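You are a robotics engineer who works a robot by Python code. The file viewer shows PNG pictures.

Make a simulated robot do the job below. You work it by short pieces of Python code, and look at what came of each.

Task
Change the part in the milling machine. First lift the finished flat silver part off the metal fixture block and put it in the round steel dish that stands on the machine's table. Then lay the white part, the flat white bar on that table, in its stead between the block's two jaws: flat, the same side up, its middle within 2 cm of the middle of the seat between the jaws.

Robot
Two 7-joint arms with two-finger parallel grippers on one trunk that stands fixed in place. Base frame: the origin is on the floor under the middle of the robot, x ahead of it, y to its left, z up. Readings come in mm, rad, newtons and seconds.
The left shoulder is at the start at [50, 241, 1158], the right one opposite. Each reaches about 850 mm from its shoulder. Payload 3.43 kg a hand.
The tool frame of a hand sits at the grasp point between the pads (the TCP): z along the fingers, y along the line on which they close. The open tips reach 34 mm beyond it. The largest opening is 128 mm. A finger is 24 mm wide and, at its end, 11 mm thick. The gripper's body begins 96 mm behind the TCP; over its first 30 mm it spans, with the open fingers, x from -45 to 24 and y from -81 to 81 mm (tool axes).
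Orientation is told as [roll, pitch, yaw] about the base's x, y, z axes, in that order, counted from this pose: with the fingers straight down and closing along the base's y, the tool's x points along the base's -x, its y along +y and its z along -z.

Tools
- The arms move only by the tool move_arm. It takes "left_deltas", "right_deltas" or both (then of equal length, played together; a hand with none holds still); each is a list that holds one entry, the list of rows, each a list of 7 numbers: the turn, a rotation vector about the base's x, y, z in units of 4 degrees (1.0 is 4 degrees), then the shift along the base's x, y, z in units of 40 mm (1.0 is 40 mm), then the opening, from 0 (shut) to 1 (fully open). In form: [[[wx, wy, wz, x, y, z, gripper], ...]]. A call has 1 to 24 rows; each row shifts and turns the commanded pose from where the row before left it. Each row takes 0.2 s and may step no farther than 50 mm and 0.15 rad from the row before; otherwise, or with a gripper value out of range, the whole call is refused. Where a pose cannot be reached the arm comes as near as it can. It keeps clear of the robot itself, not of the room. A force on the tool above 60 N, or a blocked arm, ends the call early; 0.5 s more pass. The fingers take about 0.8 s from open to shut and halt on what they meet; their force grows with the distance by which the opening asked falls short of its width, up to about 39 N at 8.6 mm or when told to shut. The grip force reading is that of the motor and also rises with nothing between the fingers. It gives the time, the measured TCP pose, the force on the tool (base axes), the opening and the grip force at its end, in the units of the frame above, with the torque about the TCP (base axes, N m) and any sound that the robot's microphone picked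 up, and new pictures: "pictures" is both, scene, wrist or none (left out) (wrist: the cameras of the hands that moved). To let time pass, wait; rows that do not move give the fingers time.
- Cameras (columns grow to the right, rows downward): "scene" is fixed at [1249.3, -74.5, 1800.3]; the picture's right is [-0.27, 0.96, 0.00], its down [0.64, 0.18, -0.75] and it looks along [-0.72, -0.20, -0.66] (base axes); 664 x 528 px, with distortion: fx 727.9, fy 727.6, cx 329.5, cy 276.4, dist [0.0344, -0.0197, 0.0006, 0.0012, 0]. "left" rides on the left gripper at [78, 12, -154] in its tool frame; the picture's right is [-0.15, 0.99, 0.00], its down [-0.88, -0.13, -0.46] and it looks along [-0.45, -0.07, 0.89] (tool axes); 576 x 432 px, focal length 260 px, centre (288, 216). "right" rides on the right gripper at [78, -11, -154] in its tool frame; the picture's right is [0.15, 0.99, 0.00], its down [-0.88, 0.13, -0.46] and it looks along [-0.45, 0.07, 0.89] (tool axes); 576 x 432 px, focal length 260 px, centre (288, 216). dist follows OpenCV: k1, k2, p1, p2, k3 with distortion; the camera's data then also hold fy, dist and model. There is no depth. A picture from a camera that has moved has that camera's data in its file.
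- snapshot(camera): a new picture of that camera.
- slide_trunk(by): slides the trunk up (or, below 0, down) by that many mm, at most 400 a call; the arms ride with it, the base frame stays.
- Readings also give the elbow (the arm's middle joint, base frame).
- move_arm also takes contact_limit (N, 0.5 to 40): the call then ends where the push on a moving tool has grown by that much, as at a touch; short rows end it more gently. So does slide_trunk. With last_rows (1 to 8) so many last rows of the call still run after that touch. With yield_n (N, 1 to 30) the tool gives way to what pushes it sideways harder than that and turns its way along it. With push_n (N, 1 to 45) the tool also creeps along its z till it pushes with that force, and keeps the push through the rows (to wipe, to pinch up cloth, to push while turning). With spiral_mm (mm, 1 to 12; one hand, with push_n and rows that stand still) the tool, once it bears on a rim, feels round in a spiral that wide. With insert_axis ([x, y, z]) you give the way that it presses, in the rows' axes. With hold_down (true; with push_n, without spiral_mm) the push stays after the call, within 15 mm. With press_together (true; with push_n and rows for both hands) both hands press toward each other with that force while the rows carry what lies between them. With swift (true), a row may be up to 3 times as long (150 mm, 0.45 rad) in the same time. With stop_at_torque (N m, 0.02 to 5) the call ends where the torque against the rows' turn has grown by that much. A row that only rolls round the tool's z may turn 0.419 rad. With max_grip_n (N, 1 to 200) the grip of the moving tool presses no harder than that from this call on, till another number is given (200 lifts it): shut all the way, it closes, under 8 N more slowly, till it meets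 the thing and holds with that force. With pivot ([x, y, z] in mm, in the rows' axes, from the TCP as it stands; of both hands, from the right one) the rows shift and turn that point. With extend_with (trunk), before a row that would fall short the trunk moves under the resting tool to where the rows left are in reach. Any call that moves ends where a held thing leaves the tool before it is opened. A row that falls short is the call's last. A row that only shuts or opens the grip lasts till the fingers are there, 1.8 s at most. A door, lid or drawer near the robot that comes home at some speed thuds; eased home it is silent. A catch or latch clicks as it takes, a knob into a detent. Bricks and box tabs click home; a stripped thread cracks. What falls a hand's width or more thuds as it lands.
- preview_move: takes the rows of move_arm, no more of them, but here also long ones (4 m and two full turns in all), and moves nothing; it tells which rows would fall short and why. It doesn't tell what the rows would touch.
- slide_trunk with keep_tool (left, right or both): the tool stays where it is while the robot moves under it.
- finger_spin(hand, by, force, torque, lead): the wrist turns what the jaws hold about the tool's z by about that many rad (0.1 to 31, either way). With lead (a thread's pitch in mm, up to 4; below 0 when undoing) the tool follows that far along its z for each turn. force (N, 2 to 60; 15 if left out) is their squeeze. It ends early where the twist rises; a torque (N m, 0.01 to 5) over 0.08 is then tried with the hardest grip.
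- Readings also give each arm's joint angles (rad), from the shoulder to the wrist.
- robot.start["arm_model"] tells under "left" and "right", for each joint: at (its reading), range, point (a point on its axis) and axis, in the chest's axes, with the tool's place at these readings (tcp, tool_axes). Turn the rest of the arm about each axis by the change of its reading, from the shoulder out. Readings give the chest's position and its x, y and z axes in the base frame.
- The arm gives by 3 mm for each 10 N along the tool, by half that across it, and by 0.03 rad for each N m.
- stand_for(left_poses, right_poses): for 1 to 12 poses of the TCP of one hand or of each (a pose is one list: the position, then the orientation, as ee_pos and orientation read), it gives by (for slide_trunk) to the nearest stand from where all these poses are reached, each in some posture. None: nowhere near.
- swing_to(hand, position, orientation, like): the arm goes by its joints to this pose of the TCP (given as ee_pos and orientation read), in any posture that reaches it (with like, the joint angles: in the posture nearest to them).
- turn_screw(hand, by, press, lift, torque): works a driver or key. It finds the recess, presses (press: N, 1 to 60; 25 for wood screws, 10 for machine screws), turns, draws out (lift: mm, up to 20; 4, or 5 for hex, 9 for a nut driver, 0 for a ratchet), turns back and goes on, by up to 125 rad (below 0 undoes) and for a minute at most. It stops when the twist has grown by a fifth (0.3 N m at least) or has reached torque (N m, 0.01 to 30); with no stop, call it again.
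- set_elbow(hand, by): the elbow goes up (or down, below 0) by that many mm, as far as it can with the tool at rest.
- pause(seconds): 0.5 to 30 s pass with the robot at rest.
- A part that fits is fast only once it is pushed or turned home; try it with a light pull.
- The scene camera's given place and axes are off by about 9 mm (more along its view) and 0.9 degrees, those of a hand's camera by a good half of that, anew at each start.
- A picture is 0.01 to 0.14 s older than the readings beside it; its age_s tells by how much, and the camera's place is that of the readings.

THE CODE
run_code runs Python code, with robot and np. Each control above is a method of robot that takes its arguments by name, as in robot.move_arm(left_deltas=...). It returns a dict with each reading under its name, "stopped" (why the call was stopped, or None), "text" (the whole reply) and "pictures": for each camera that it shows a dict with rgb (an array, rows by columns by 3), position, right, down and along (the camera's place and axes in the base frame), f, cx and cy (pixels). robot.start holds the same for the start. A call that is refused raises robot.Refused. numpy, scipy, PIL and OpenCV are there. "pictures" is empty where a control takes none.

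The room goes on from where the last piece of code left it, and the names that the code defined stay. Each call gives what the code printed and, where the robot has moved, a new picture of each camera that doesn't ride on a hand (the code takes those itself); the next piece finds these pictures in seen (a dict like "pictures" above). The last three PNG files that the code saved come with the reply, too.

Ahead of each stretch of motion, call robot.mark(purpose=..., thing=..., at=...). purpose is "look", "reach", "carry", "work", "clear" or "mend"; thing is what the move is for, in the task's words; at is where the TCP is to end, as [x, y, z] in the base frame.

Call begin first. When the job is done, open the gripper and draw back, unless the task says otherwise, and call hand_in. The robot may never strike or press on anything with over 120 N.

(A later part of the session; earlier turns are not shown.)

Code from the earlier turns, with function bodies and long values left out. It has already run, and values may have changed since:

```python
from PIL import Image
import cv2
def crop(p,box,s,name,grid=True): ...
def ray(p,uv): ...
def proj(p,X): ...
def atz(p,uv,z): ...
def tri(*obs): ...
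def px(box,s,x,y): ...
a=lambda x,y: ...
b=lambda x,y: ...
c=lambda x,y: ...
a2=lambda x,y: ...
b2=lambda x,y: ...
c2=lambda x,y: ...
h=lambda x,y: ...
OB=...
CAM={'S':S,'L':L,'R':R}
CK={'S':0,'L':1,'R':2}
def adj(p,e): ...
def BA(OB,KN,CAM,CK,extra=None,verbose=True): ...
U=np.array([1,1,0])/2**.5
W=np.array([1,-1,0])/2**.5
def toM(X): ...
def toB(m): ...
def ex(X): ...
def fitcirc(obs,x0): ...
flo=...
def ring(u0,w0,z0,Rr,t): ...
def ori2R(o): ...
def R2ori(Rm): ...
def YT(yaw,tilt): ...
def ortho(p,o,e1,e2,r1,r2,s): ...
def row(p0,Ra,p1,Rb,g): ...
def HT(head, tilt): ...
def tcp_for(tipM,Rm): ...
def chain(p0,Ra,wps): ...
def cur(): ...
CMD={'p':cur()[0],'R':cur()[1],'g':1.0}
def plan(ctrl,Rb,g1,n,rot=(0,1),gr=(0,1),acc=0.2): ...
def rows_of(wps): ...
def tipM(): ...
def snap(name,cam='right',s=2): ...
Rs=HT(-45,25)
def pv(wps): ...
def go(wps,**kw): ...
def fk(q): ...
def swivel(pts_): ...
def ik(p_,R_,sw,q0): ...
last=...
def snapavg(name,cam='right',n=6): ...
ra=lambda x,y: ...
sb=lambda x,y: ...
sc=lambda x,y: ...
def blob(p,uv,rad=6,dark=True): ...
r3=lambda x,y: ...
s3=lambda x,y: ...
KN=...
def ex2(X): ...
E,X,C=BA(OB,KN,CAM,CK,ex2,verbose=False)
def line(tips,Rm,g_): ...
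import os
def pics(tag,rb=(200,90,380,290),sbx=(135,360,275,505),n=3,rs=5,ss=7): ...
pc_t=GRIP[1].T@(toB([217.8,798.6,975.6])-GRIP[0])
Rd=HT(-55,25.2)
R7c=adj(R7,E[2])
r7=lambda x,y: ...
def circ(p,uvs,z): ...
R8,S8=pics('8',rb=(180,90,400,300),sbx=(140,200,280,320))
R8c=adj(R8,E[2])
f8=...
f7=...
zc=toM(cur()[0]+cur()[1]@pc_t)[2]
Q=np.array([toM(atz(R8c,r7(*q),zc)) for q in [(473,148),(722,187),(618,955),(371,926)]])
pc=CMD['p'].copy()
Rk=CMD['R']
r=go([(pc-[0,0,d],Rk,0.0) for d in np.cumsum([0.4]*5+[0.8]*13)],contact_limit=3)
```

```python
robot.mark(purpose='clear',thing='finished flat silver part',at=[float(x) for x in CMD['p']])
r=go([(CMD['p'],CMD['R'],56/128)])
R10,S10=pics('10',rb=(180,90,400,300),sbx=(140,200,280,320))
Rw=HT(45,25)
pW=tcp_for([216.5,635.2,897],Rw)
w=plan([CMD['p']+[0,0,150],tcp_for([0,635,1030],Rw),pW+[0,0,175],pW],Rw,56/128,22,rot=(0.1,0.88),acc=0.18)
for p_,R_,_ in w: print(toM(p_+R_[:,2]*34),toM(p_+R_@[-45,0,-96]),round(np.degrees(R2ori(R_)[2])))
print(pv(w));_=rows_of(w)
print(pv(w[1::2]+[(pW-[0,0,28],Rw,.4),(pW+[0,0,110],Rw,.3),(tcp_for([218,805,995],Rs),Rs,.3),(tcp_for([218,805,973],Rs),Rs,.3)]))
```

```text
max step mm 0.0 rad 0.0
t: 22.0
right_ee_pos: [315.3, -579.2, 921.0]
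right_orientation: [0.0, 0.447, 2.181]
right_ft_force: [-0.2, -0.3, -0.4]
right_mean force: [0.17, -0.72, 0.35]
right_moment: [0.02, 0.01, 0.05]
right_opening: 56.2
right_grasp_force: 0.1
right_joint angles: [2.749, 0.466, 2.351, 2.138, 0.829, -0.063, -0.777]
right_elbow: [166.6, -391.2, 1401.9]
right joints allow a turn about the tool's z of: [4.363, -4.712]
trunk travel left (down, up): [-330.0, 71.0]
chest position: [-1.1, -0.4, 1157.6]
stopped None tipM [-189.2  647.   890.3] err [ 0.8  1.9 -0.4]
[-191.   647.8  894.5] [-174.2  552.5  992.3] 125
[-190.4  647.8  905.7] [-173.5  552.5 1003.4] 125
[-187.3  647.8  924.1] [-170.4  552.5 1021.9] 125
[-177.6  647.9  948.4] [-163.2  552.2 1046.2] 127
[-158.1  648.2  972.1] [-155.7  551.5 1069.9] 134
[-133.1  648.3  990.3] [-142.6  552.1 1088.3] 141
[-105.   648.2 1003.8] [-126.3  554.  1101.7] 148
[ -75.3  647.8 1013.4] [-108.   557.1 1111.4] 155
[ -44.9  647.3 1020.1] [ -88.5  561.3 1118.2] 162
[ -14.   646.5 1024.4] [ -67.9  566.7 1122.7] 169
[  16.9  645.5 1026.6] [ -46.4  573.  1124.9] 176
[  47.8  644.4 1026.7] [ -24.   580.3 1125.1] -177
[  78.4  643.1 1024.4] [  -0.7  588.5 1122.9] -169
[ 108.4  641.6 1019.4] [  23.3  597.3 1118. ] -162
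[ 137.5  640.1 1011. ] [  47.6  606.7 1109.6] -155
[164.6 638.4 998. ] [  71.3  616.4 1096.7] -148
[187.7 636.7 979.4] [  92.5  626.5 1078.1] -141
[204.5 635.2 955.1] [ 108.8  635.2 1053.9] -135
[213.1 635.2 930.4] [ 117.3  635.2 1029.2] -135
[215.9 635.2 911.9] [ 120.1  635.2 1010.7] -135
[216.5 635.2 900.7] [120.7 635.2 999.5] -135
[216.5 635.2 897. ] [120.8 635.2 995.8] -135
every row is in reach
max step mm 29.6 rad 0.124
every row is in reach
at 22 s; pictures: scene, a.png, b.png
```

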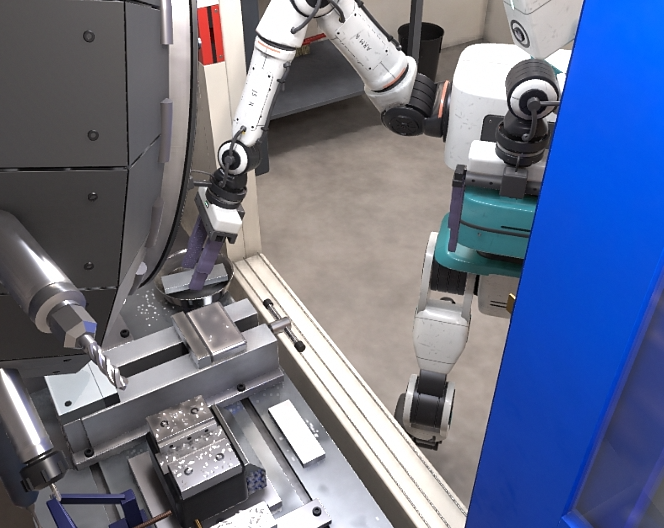

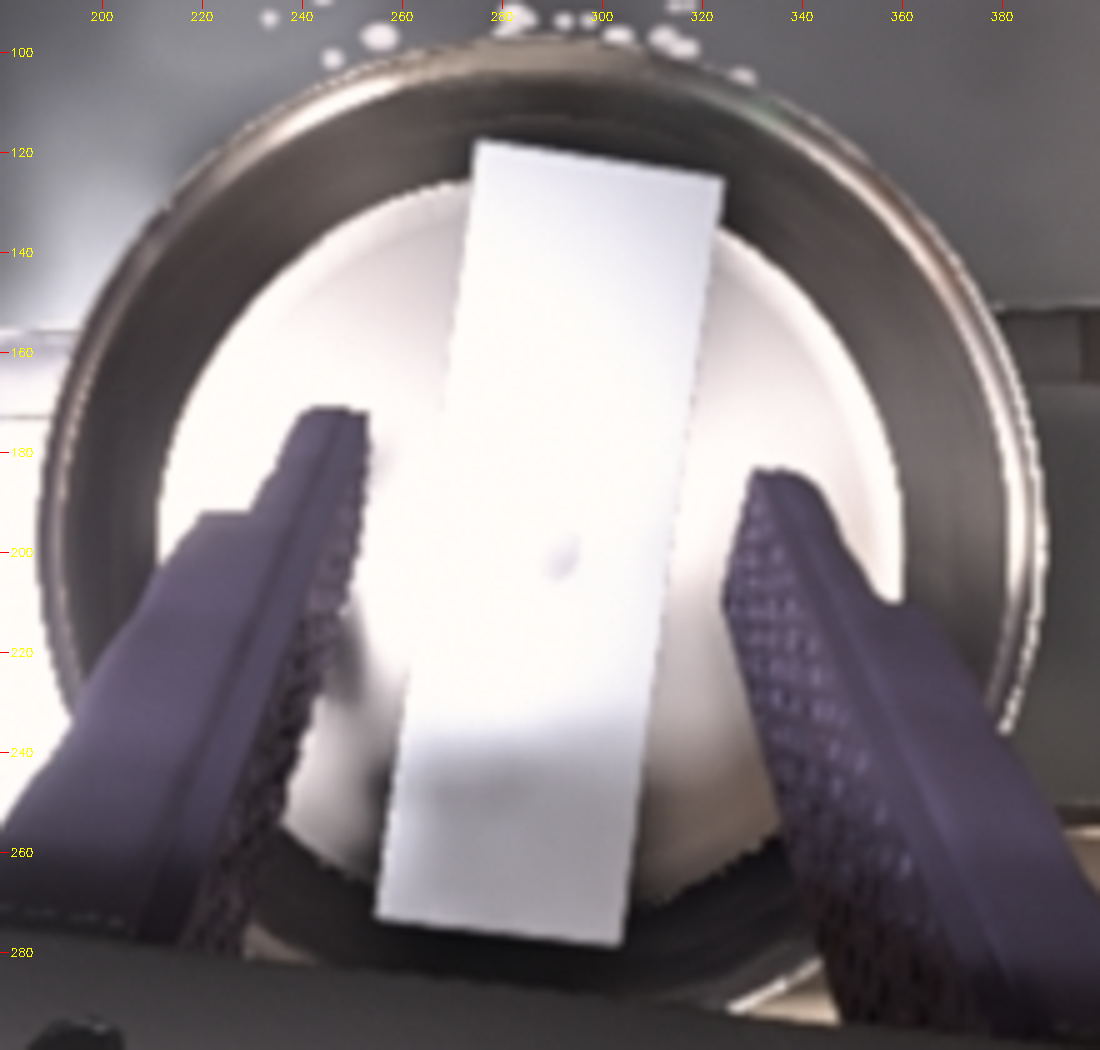

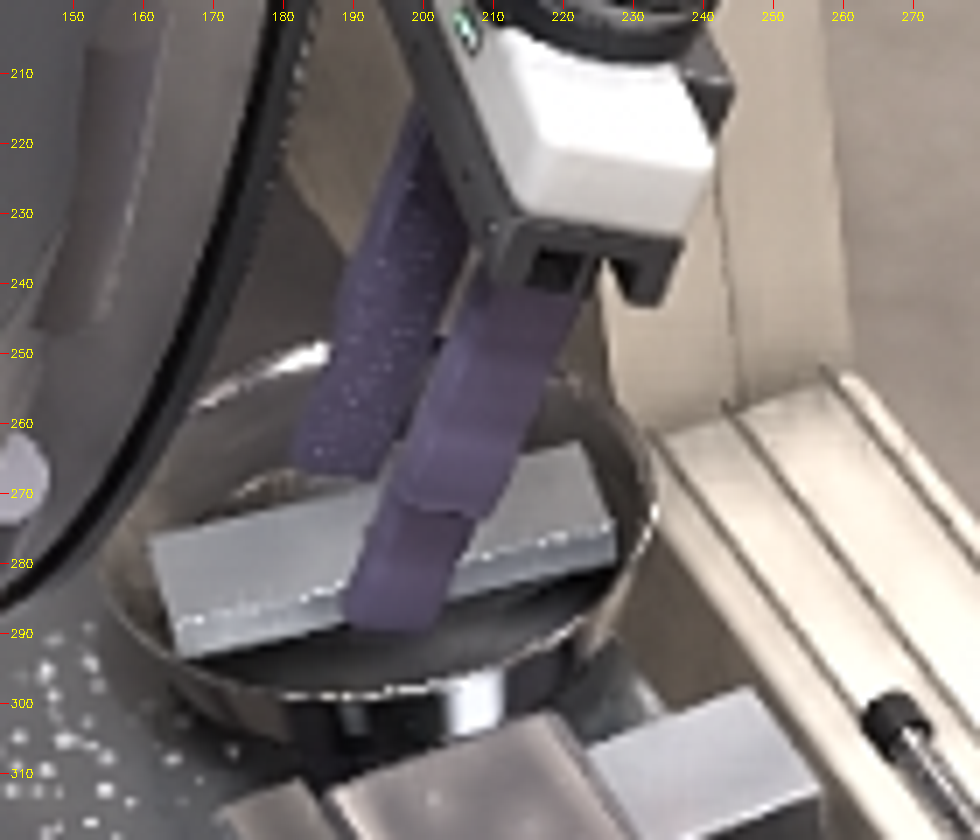

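```python
robot.mark(purpose='reach',thing='white part',at=[float(x) for x in tcp_for([216.5,635.2,870.3],Rw)])
r=go(w)
R11,S11=pics('11',rb=(200,90,380,290),sbx=(240,350,360,480),rs=6,ss=8)
```

```text
max step mm 29.6 rad 0.124
t: 26.7
right_ee_pos: [592.0, -306.2, 927.3]
right_orientation: [0.004, 0.436, -2.355]
right_ft_force: [-0.5, 0.1, -0.1]
right_moment: [-0.01, 0.02, -0.03]
right_opening: 56.2
right_grasp_force: 0.0
right_joint angles: [2.046, -0.199, 2.395, 1.412, 1.389, 1.098, -1.847]
right_elbow: [327.4, -193.2, 1285.0]
right joints allow a turn about the tool's z of: [4.712, -1.222]
trunk travel left (down, up): [-330.0, 71.0]
chest position: [-1.1, -0.5, 1157.4]
stopped None tipM [216.4 635.2 896.5] err [-0.1  0.  -0.5]
at 27 s; pictures: scene, a.png, b.png
```

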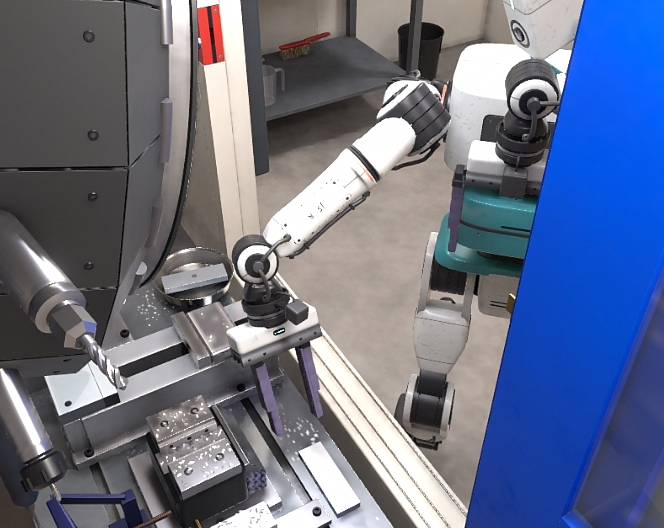

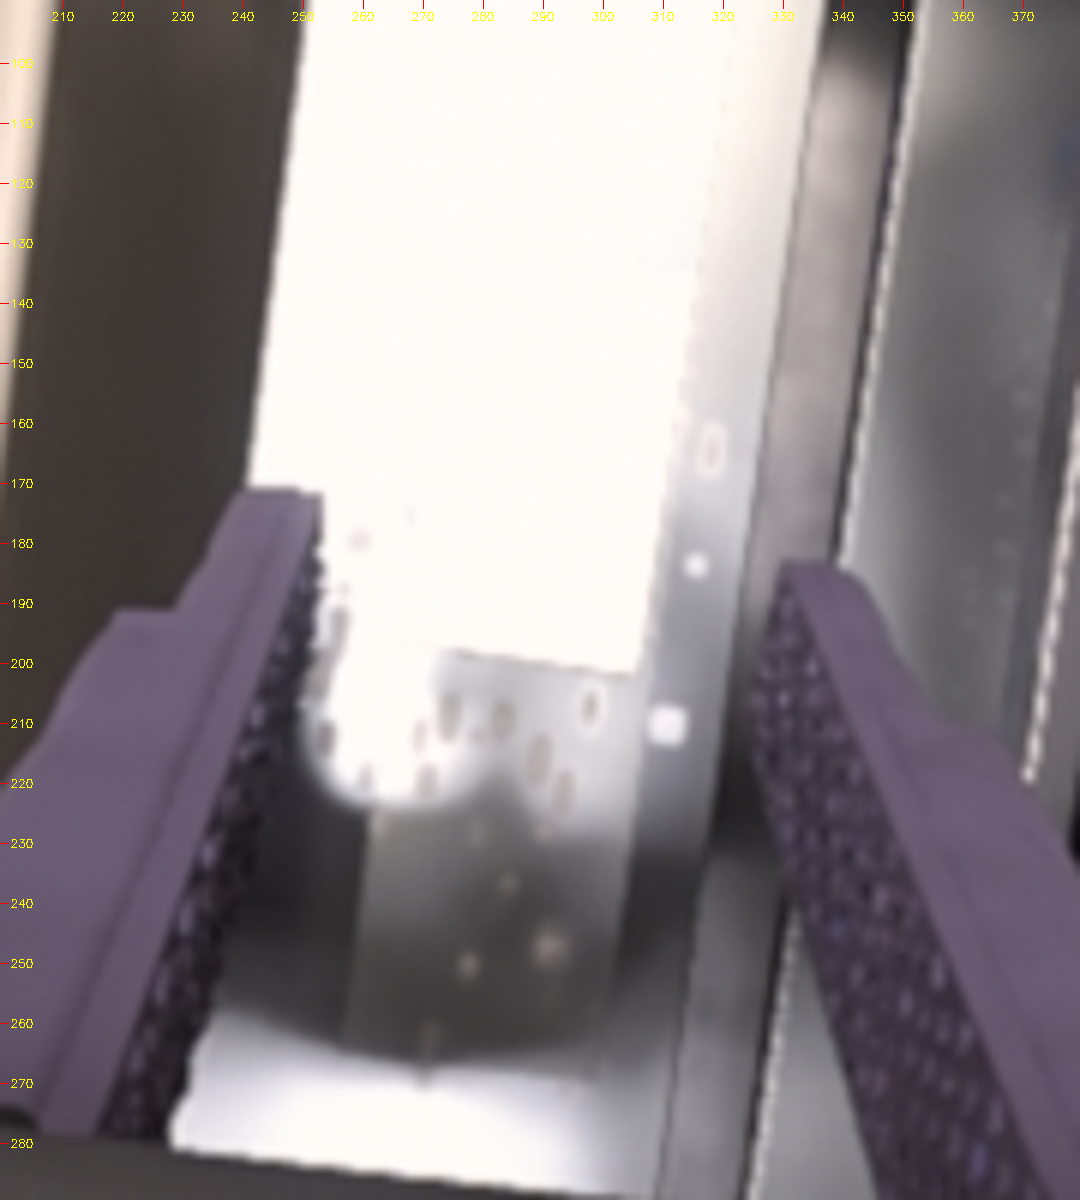

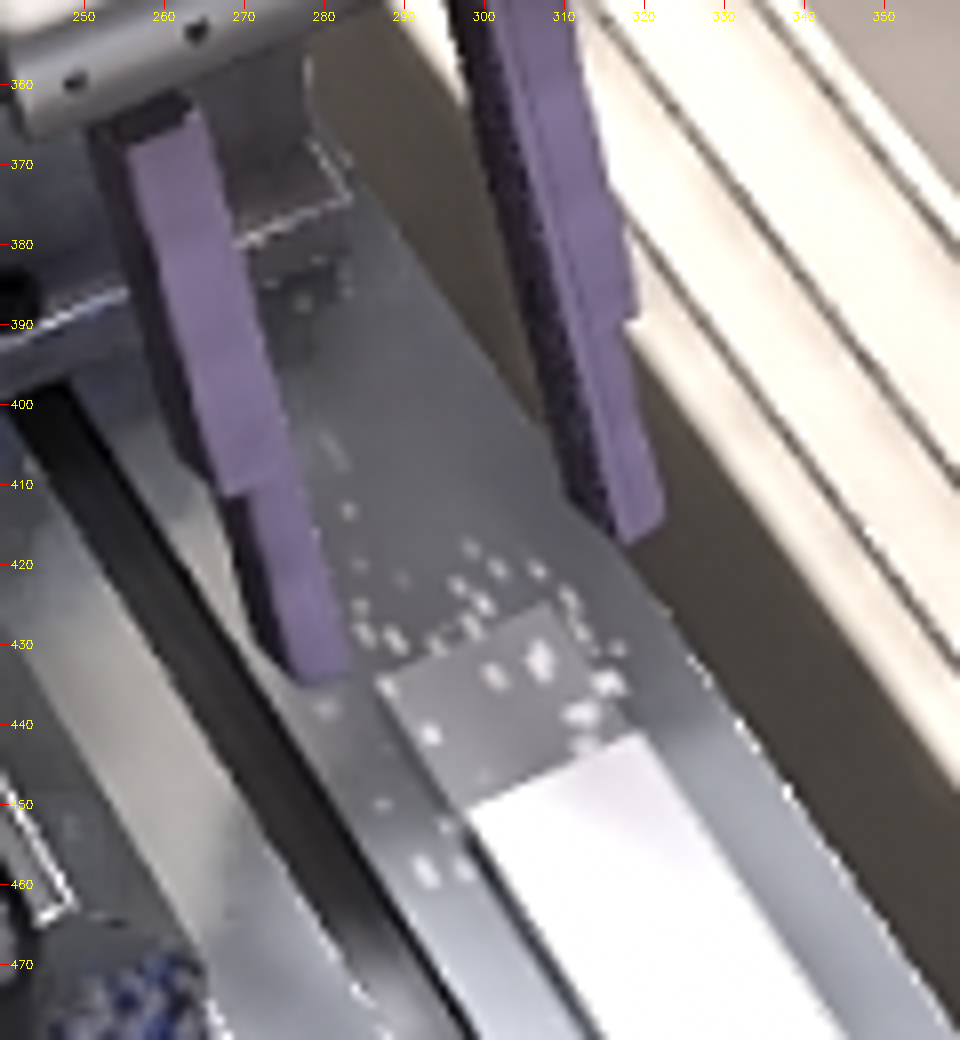

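```python
print(last['text'])
R12=snap('r12');S12=snap('s12','scene');os.remove('s12.png')
crop(S12,(250,380,400,528),7,'b.png')
R12c=adj(R12,E[2]);S12c=adj(S12,E[0])
Image.fromarray(np.vstack([ortho(p_,np.array([0,0,871]),U,W,(120,420),(580,690),4) for p_ in (R12c,S12c,adj(S10,E[0]))])).save('c.png')
```

```text
t: 26.7
left_ee_pos: [370.1, -41.6, 1134.0]
left_orientation: [0.0, 0.001, 0.002]
left_ft_force: [1.2, -0.4, -1.2]
left_moment: [-0.01, 0.03, 0.02]
left_opening: 128.1
left_grasp_force: 0.1
left_joint angles: [2.124, 0.091, -1.532, 1.482, 2.115, -1.696, 1.438]
left_elbow: [313.2, 249.8, 1322.0]
right_ee_pos: [592.0, -306.2, 927.3]
right_orientation: [0.004, 0.436, -2.355]
right_ft_force: [-0.5, 0.1, -0.1]
right_moment: [-0.01, 0.02, -0.03]
right_opening: 56.2
right_grasp_force: 0.0
right_joint angles: [2.046, -0.199, 2.395, 1.412, 1.389, 1.098, -1.847]
right_elbow: [327.4, -193.2, 1285.0]
right joints allow a turn about the tool's z of: [4.712, -1.222]
trunk travel left (down, up): [-330.0, 71.0]
chest position: [-1.1, -0.5, 1157.4]
chest axes: [[1.0, 0.0, 0.0], [0.0, 1.0, 0.0001], [0.0, -0.0001, 1.0]]
at 27 s; pictures: r12.png, b.png, c.png
```

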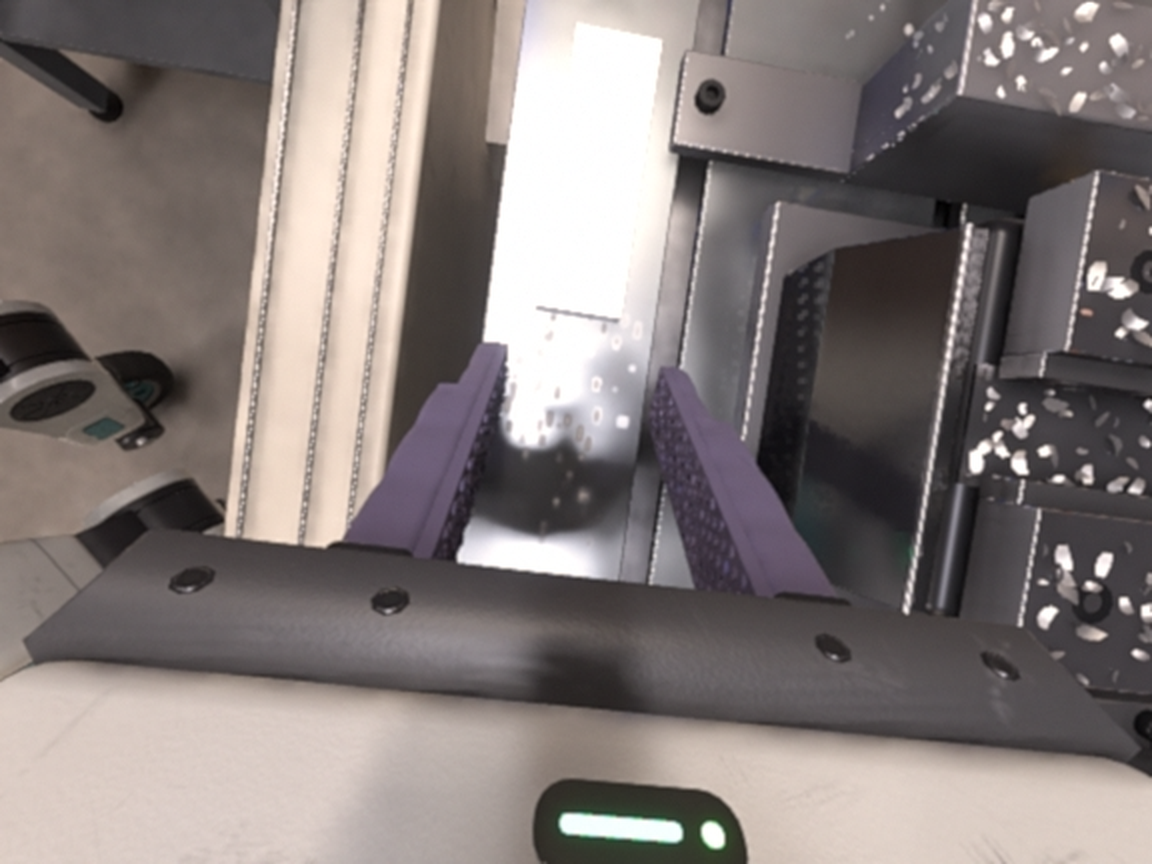

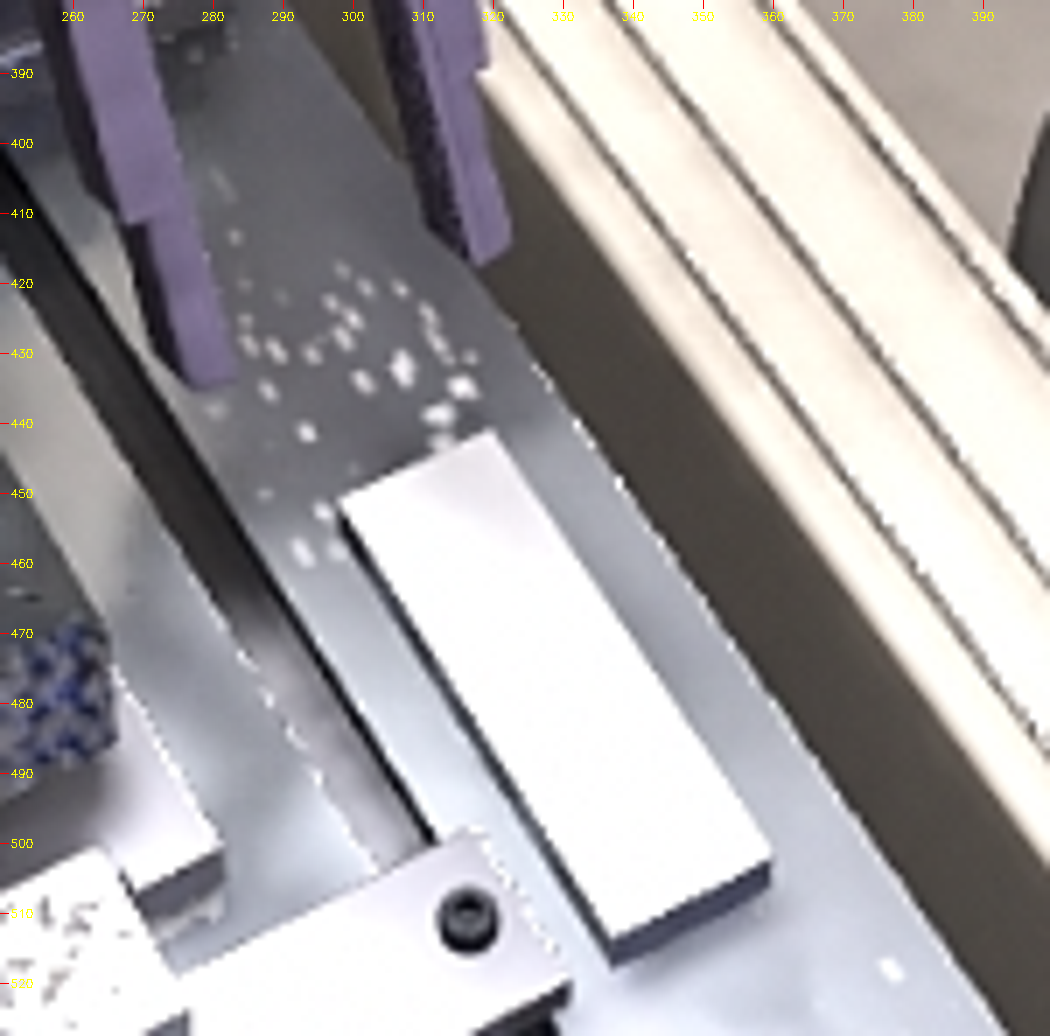

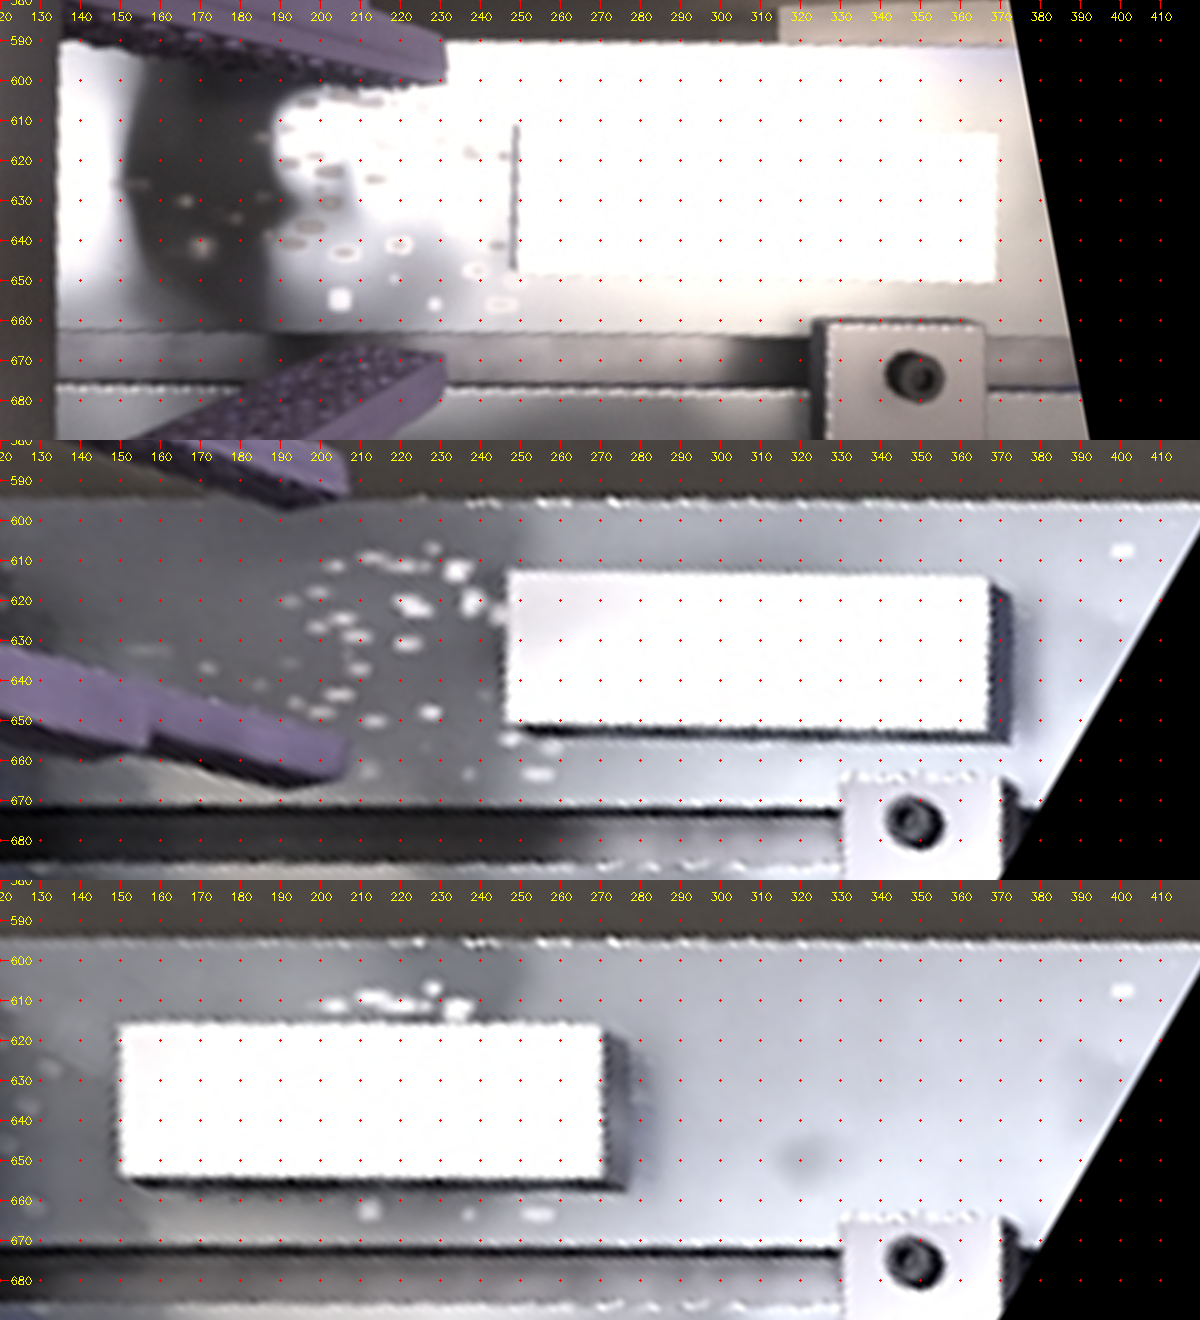

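```python
S13=snap('s13','scene');os.remove('s13.png')
dd=np.abs(cv2.GaussianBlur(S13['rgb'].astype(float),(0,0),1)-cv2.GaussianBlur(S12['rgb'].astype(float),(0,0),1))[430:525,290:370].max();print('change',dd)
assert dd<30
Rw=HT(44.2,25)
robot.mark(purpose='reach',thing='white part',at=[float(x) for x in tcp_for([314.5,631.3,870.3],Rw)])
w=plan([tcp_for([290,632,900],Rw),tcp_for([314.5,631.3,887],Rw)],Rw,54/128,6,acc=0.4)
r=go(w)
R14,S14=pics('14',rb=(200,90,380,290),sbx=(280,410,390,528),n=1,rs=6,ss=9)
```

```text
change 2.0302802674850398
max step mm 27.1 rad 0.004
t: 28.9
right_ee_pos: [657.9, -232.3, 919.8]
right_orientation: [0.001, 0.43, -2.366]
right_ft_force: [-0.4, -0.1, -0.3]
right_moment: [0.02, -0.02, 0.0]
right_opening: 53.3
right_grasp_force: 0.1
right_joint angles: [1.927, -0.25, 2.431, 1.096, 1.326, 1.056, -1.522]
right_elbow: [339.2, -177.3, 1247.0]
right joints allow a turn about the tool's z of: [0.0, -1.396]
trunk travel left (down, up): [-330.0, 71.0]
chest position: [-1.1, -0.3, 1157.2]
stopped None tipM [315.1 629.6 888.9] err [-0.6  1.7  2. ]
at 29 s; pictures: scene, a.png, b.png
```

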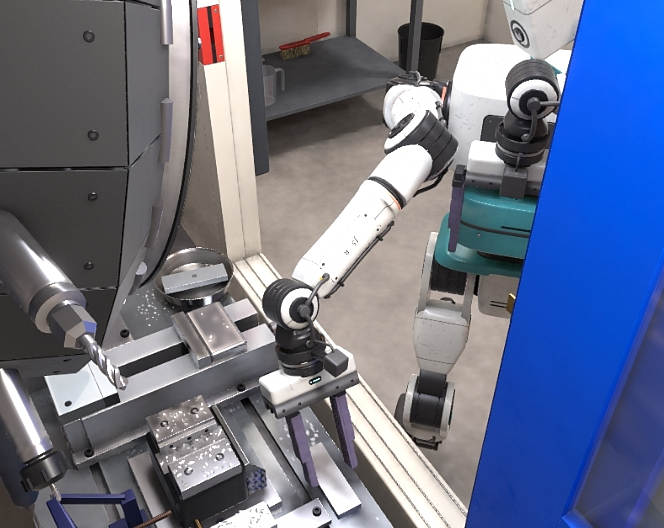

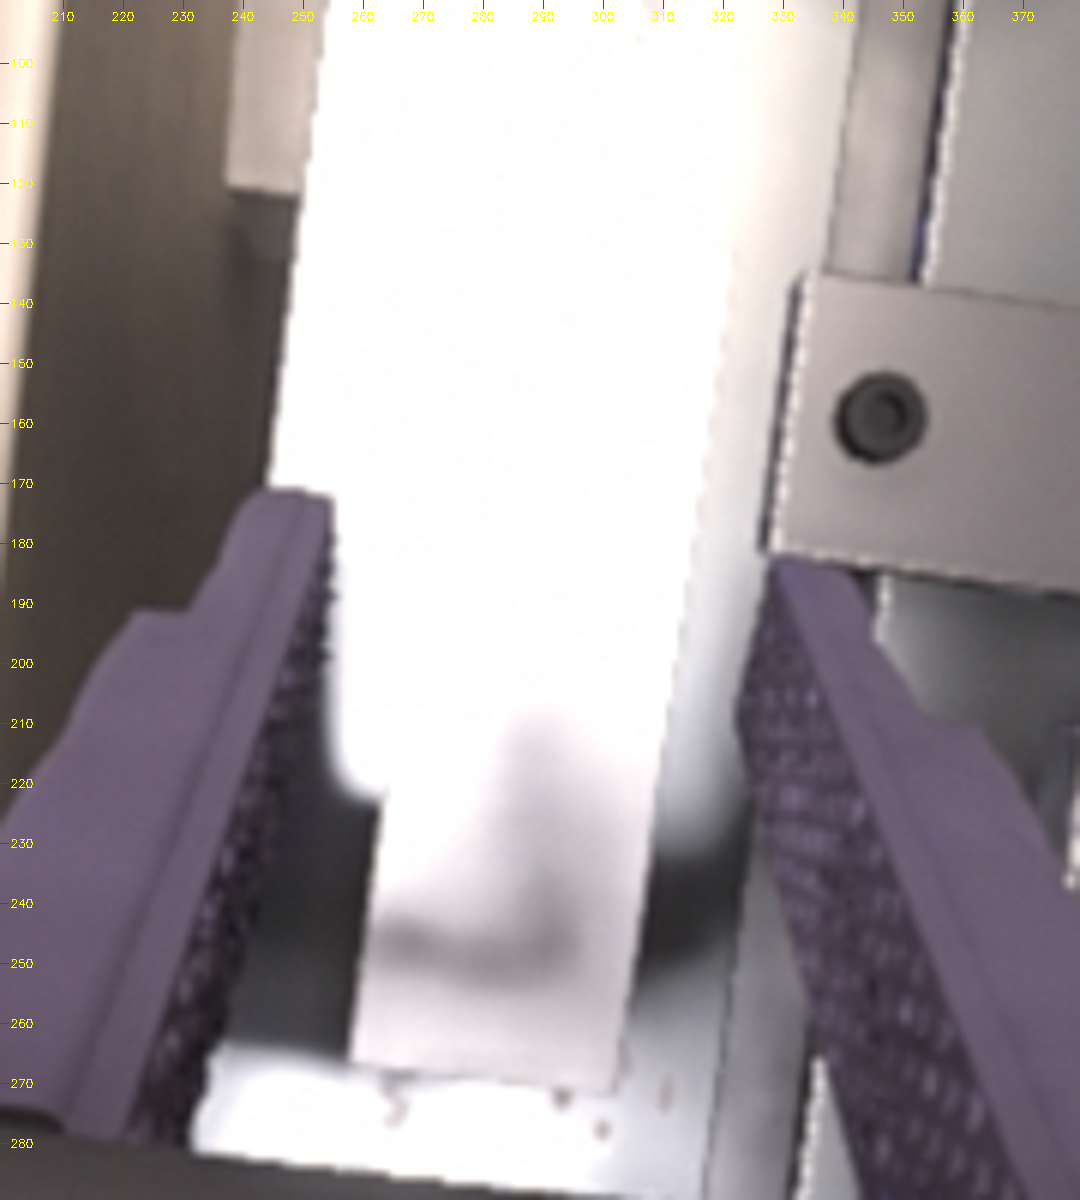

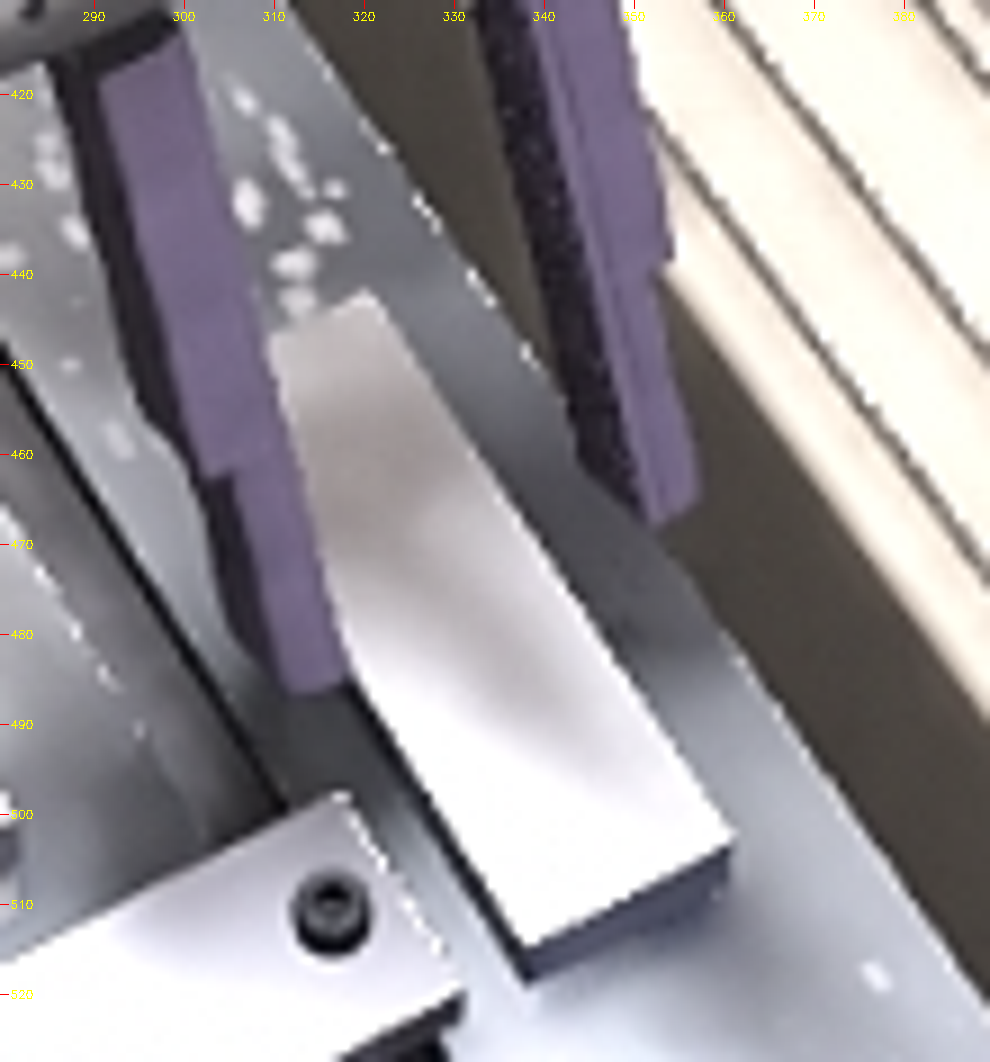

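```python
r14=lambda x,y:px((200,90),6,x,y); s14=lambda x,y:px((280,410),9,x,y)
CAM['R14']=R14;CK['R14']=2;CAM['R12']=R12;CK['R12']=2
OB['screwC']=OB['screwC'][:2]+[('R14',r14(882,417)),('R12',blob(R12,h(709,96),10))]
OB['wN']=[('S',s14(369,289)),('R14',r14(351,1061))]
OB['fl']=[('S',s14(342,791)),('R14',r14(772,549))]
t14,M14=R14['tcp'],R14['Rm'];o_=53.3/2
KN2=KN+[(t14+M14@[12,-o_,34],'S',s14(648,528)),(t14+M14@[-12,-o_,34],'S',s14(579,460)),(t14+M14@[12,o_,34],'S',s14(350,678))]
E,X,C=BA(OB,KN2,CAM,CK,ex2,verbose=False)
print(E[:,:3],np.degrees(E[:,3:]).round(2).tolist())
for n in 'bar1 bar3 wN fl screwC chip4 dot kPP kPM kMP kMM jPP jMM'.split(): print(n,toM(X[n]),[ (k,(proj(C[k],X[n])[0]-uv).round(1).tolist()) for k,uv in OB[n]])
for Xk,k,uv in KN2[-3:]: print(k,proj(C[k],np.array(Xk))[0]-uv)
zt=X['wN'][2]
print('S',[toM(atz(C['S'],s14(*q),zt))[:2] for q in [(369,289),(735,840),(524,950)]])
print('R',[toM(atz(C['R14'],r14(*q),zt))[:2] for q in [(351,1061),(385,795),(617,1093),(650,840),(672,690),(712,440)]])
pc=CMD['p']
print(pv([(pc-[0,0,18],Rw,.4),(pc+[0,0,100],Rw,.3),(tcp_for([218,805,995],Rs),Rs,.3),(tcp_for([218,805,973],Rs),Rs,.3)]))
S15=snap('s15','scene');os.remove('s15.png')
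print('change',np.abs(cv2.GaussianBlur(S15['rgb'].astype(float),(0,0),1)-cv2.GaussianBlur(S14['rgb'].astype(float),(0,0),1))[430:525,290:370].max())
```

```text
[[  0.3   4.8 -10.8]
 [  2.3  -1.7  13.1]
 [ -3.8   1.2   2.7]] [[0.08, 0.59, 0.38], [0.23, 0.46, 0.22], [-0.37, 0.42, 0.35]]
bar1 [149.7 653.4 871. ] [('S', [-0.3, -0.2]), ('R', [0.4, 0.2])]
bar3 [269.9 616.  871.1] [('S', [0.1, 0.3]), ('R', [-0.0, -0.4]), ('L', [-0.2, 0.1])]
wN [251.  611.8 873.1] [('S', [0.5, 0.1]), ('R14', [0.2, 0.2])]
fl [329.  662.4 868.1] [('S', [-0.1, -0.0]), ('R14', [-0.0, -0.0])]
screwC [348.5 674.6 871.4] [('S', [0.1, 0.1]), ('L', [0.0, -0.3]), ('R14', [-0.4, 0.2]), ('R12', [0.6, -0.2])]
chip4 [-140.5  751.2  858.3] [('S', [-0.2, -0.1]), ('R', [-0.4, -0.0]), ('R1', [0.2, 0.4])]
dot [218.6 798.4 975.7] [('S', [0.2, 0.1]), ('R2', [0.3, 0.0]), ('R3', [-0.1, -0.1])]
kPP [263.4 822.1 970. ] [('S', [-0.3, -0.0]), ('R2', [0.3, -0.0]), ('R3', [-0.4, 0.2])]
kPM [263.9 777.1 970. ] [('S', [-0.2, 0.2]), ('R2', [-0.0, 0.2])]
kMP [173.2 822.  970. ] [('S', [-0.1, -0.2]), ('R2', [0.4, -0.1]), ('R3', [-0.4, 0.1])]
kMM [174.  776.4 970. ] [('S', [-0.0, -0.1]), ('R2', [-0.1, -0.0])]
jPP [286.6 841.1 968.9] [('S', [-0.4, -0.2]), ('R2', [0.4, 0.2]), ('R3', [-0.6, 0.0])]
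jMM [151.  756.3 968.9] [('S', [0.2, 0.1]), ('R2', [0.1, -0.1])]
S [ 0.3 -0.3]
S [0.2 0.2]
S [ 1.3 -1.1]
S [array([250.5, 612.4]), array([370.7, 614.1]), array([370.4, 652.8])]
R [array([251.2, 611.6]), array([288.4, 612.1]), array([250.4, 649. ]), array([286.3, 649.3]), array([307.4, 649.8]), array([342.2, 651.1])]
every row is in reach
change 1.7762978750676837
at 29 s; pictures: scene
```

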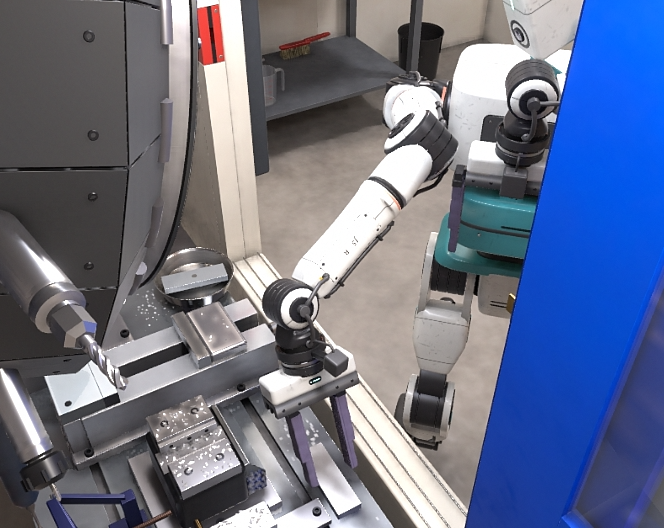

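```python
w=plan([tcp_for([316.0,632.2,870.2],Rw)],Rw,CMD['g'],5,acc=0.4)
r=go(w,contact_limit=5)
R16,S16=pics('16',rb=(200,90,380,290),sbx=(280,410,390,528),n=1,rs=5,ss=9)
```

```text
max step mm 5.6 rad 0.0
t: 30.3
right_ee_pos: [659.5, -232.9, 901.3]
right_orientation: [0.0, 0.434, -2.374]
right_ft_force: [1.7, -0.5, 0.4]
right_moment: [0.03, 0.0, 0.03]
right_opening: 53.3
right_grasp_force: 0.0
right_joint angles: [1.901, -0.23, 2.468, 1.079, 1.311, 1.012, -1.52]
right_elbow: [344.5, -182.5, 1243.7]
right joints allow a turn about the tool's z of: [0.0, -1.396]
trunk travel left (down, up): [-330.0, 71.0]
chest position: [-1.1, -0.4, 1157.3]
stopped None tipM [315.9 631.3 870.5] err [-0.7  0.7  0.3]
at 30 s; pictures: scene, a.png, b.png
```

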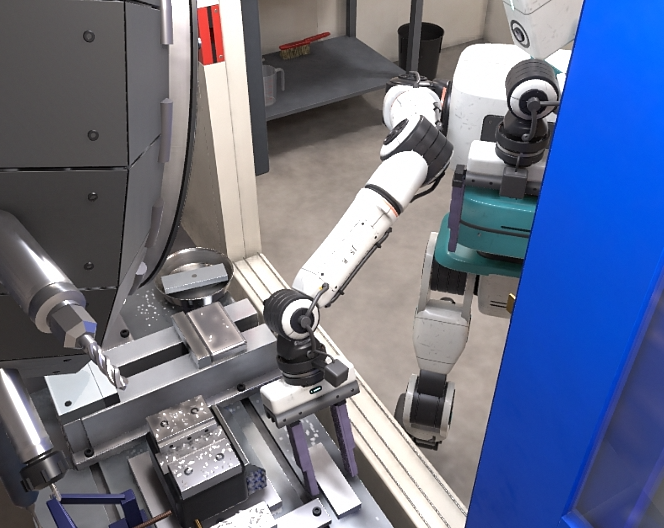

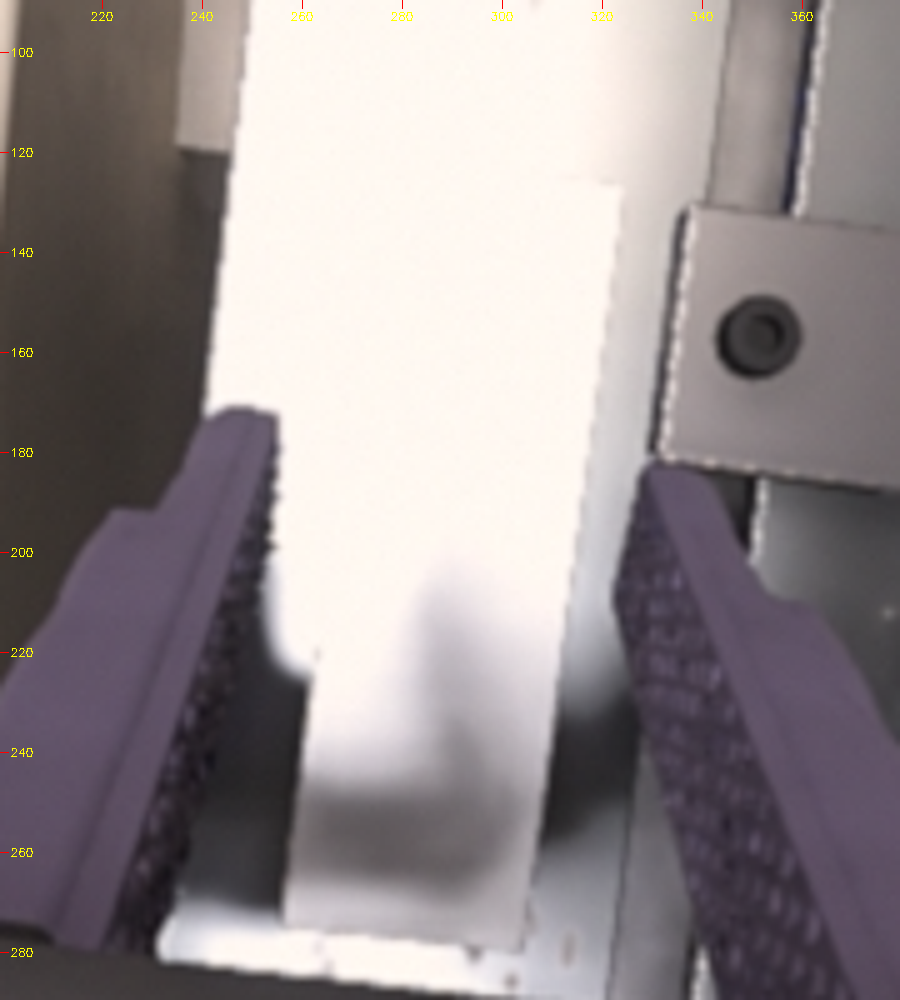

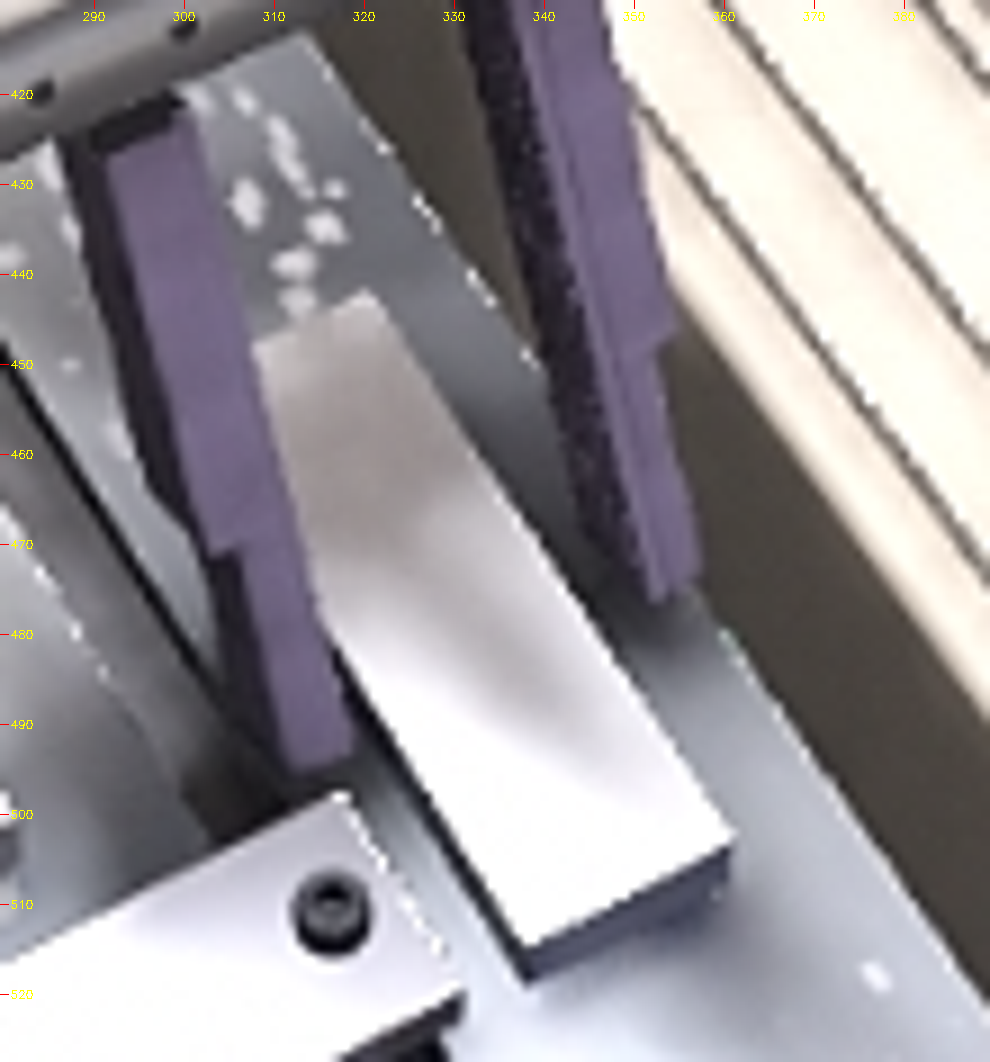

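```python
r=go([(CMD['p'],CMD['R'],0.0)],max_grip_n=32)
R17,S17=pics('17',rb=(200,90,380,290),sbx=(280,410,390,528),n=1,rs=5,ss=9)
GRIP2=(cur()[0].copy(),cur()[1].copy())
Rs2=HT(-45.3,25)
pS=tcp_for([218.4,805.2,994],Rs2)
w=plan([CMD['p']+[0,0,140],tcp_for([270,640,1050],Rw),tcp_for([218,780,1045],Rs2),pS],Rs2,0.0,20,rot=(0.2,0.95),acc=0.2)
pc_t2=np.array([-5.7,0,30.7])
for p_,R_,_ in w:
    ax=R_@Rs.T@W
    print(toM(p_+R_@pc_t2)-[0,0,12],toM(p_+R_@pc_t2+ax*60)[:2],round(np.degrees(R2ori(R_)[2])))
print(pv(w+[(pS-[0,0,22],Rs2,0)]));_=rows_of(w)
```

```text
max step mm 0.0 rad 0.0
t: 31.2
right_ee_pos: [659.5, -232.1, 902.1]
right_orientation: [0.002, 0.434, -2.374]
right_ft_force: [-0.1, 0.4, -0.3]
right_mean force: [0.1, 0.0, 0.18]
right_moment: [0.0, 0.04, 0.01]
right_opening: 37.4
right_grasp_force: 29.9
right_joint angles: [1.902, -0.232, 2.468, 1.08, 1.311, 1.012, -1.518]
right_elbow: [345.4, -180.8, 1242.5]
right joints allow a turn about the tool's z of: [0.0, -1.396]
trunk travel left (down, up): [-330.0, 71.0]
chest position: [-1.1, -0.4, 1157.3]
stopped None tipM [316.5 630.8 871.3] err [-0.7  1.5  1.1]
[309.4 632.1 861.2] [369.4 632.9] -136
[309.4 632.1 868.5] [369.3 633. ] -136
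[309.  632.2 880.6] [369.  633.1] -136
[308.  632.5 897.6] [368.  633.4] -136
[305.9 633.4 916.9] [365.9 634.3] -136
[302.8 636.  936. ] [362.4 643. ] -142
[298.2 640.  954.6] [356.4 654.7] -149
[292.1 646.  972.4] [347.8 668.2] -157
[284.3 654.7 988.6] [336.7 683.9] -164
[ 275.1  666.6 1001.9] [323.3 702.4] -172
[ 265.2  681.5 1011.6] [308.4 723.2] -179
[ 255.5  698.3 1017.3] [292.8 745.3] 173
[ 246.4  716.3 1019.5] [277.3 767.7] 166
[ 238.1  734.7 1018.6] [262.1 789.7] 159
[ 230.8  753.  1014.8] [247.4 810.6] 151
[ 224.6  770.6 1008. ] [233.7 829.9] 144
[220.5 784.8 999.1] [222.7 844.7] 137
[218.8 793.4 990.7] [218.4 853.4] 135
[218.4 797.5 984.7] [218.1 857.5] 135
[218.4 798.6 982.6] [218.1 858.6] 135
right hand would fall short: row 9 (row 9: the arm would meet the robot's body; short by 18.0 mm and 0.122 rad; another posture of the arm reaches the last pose; with extend_with the robot looks for a place from which the rows are in reach)
max step mm 19.4 rad 0.13
at 31 s; pictures: scene, a.png, b.png
```

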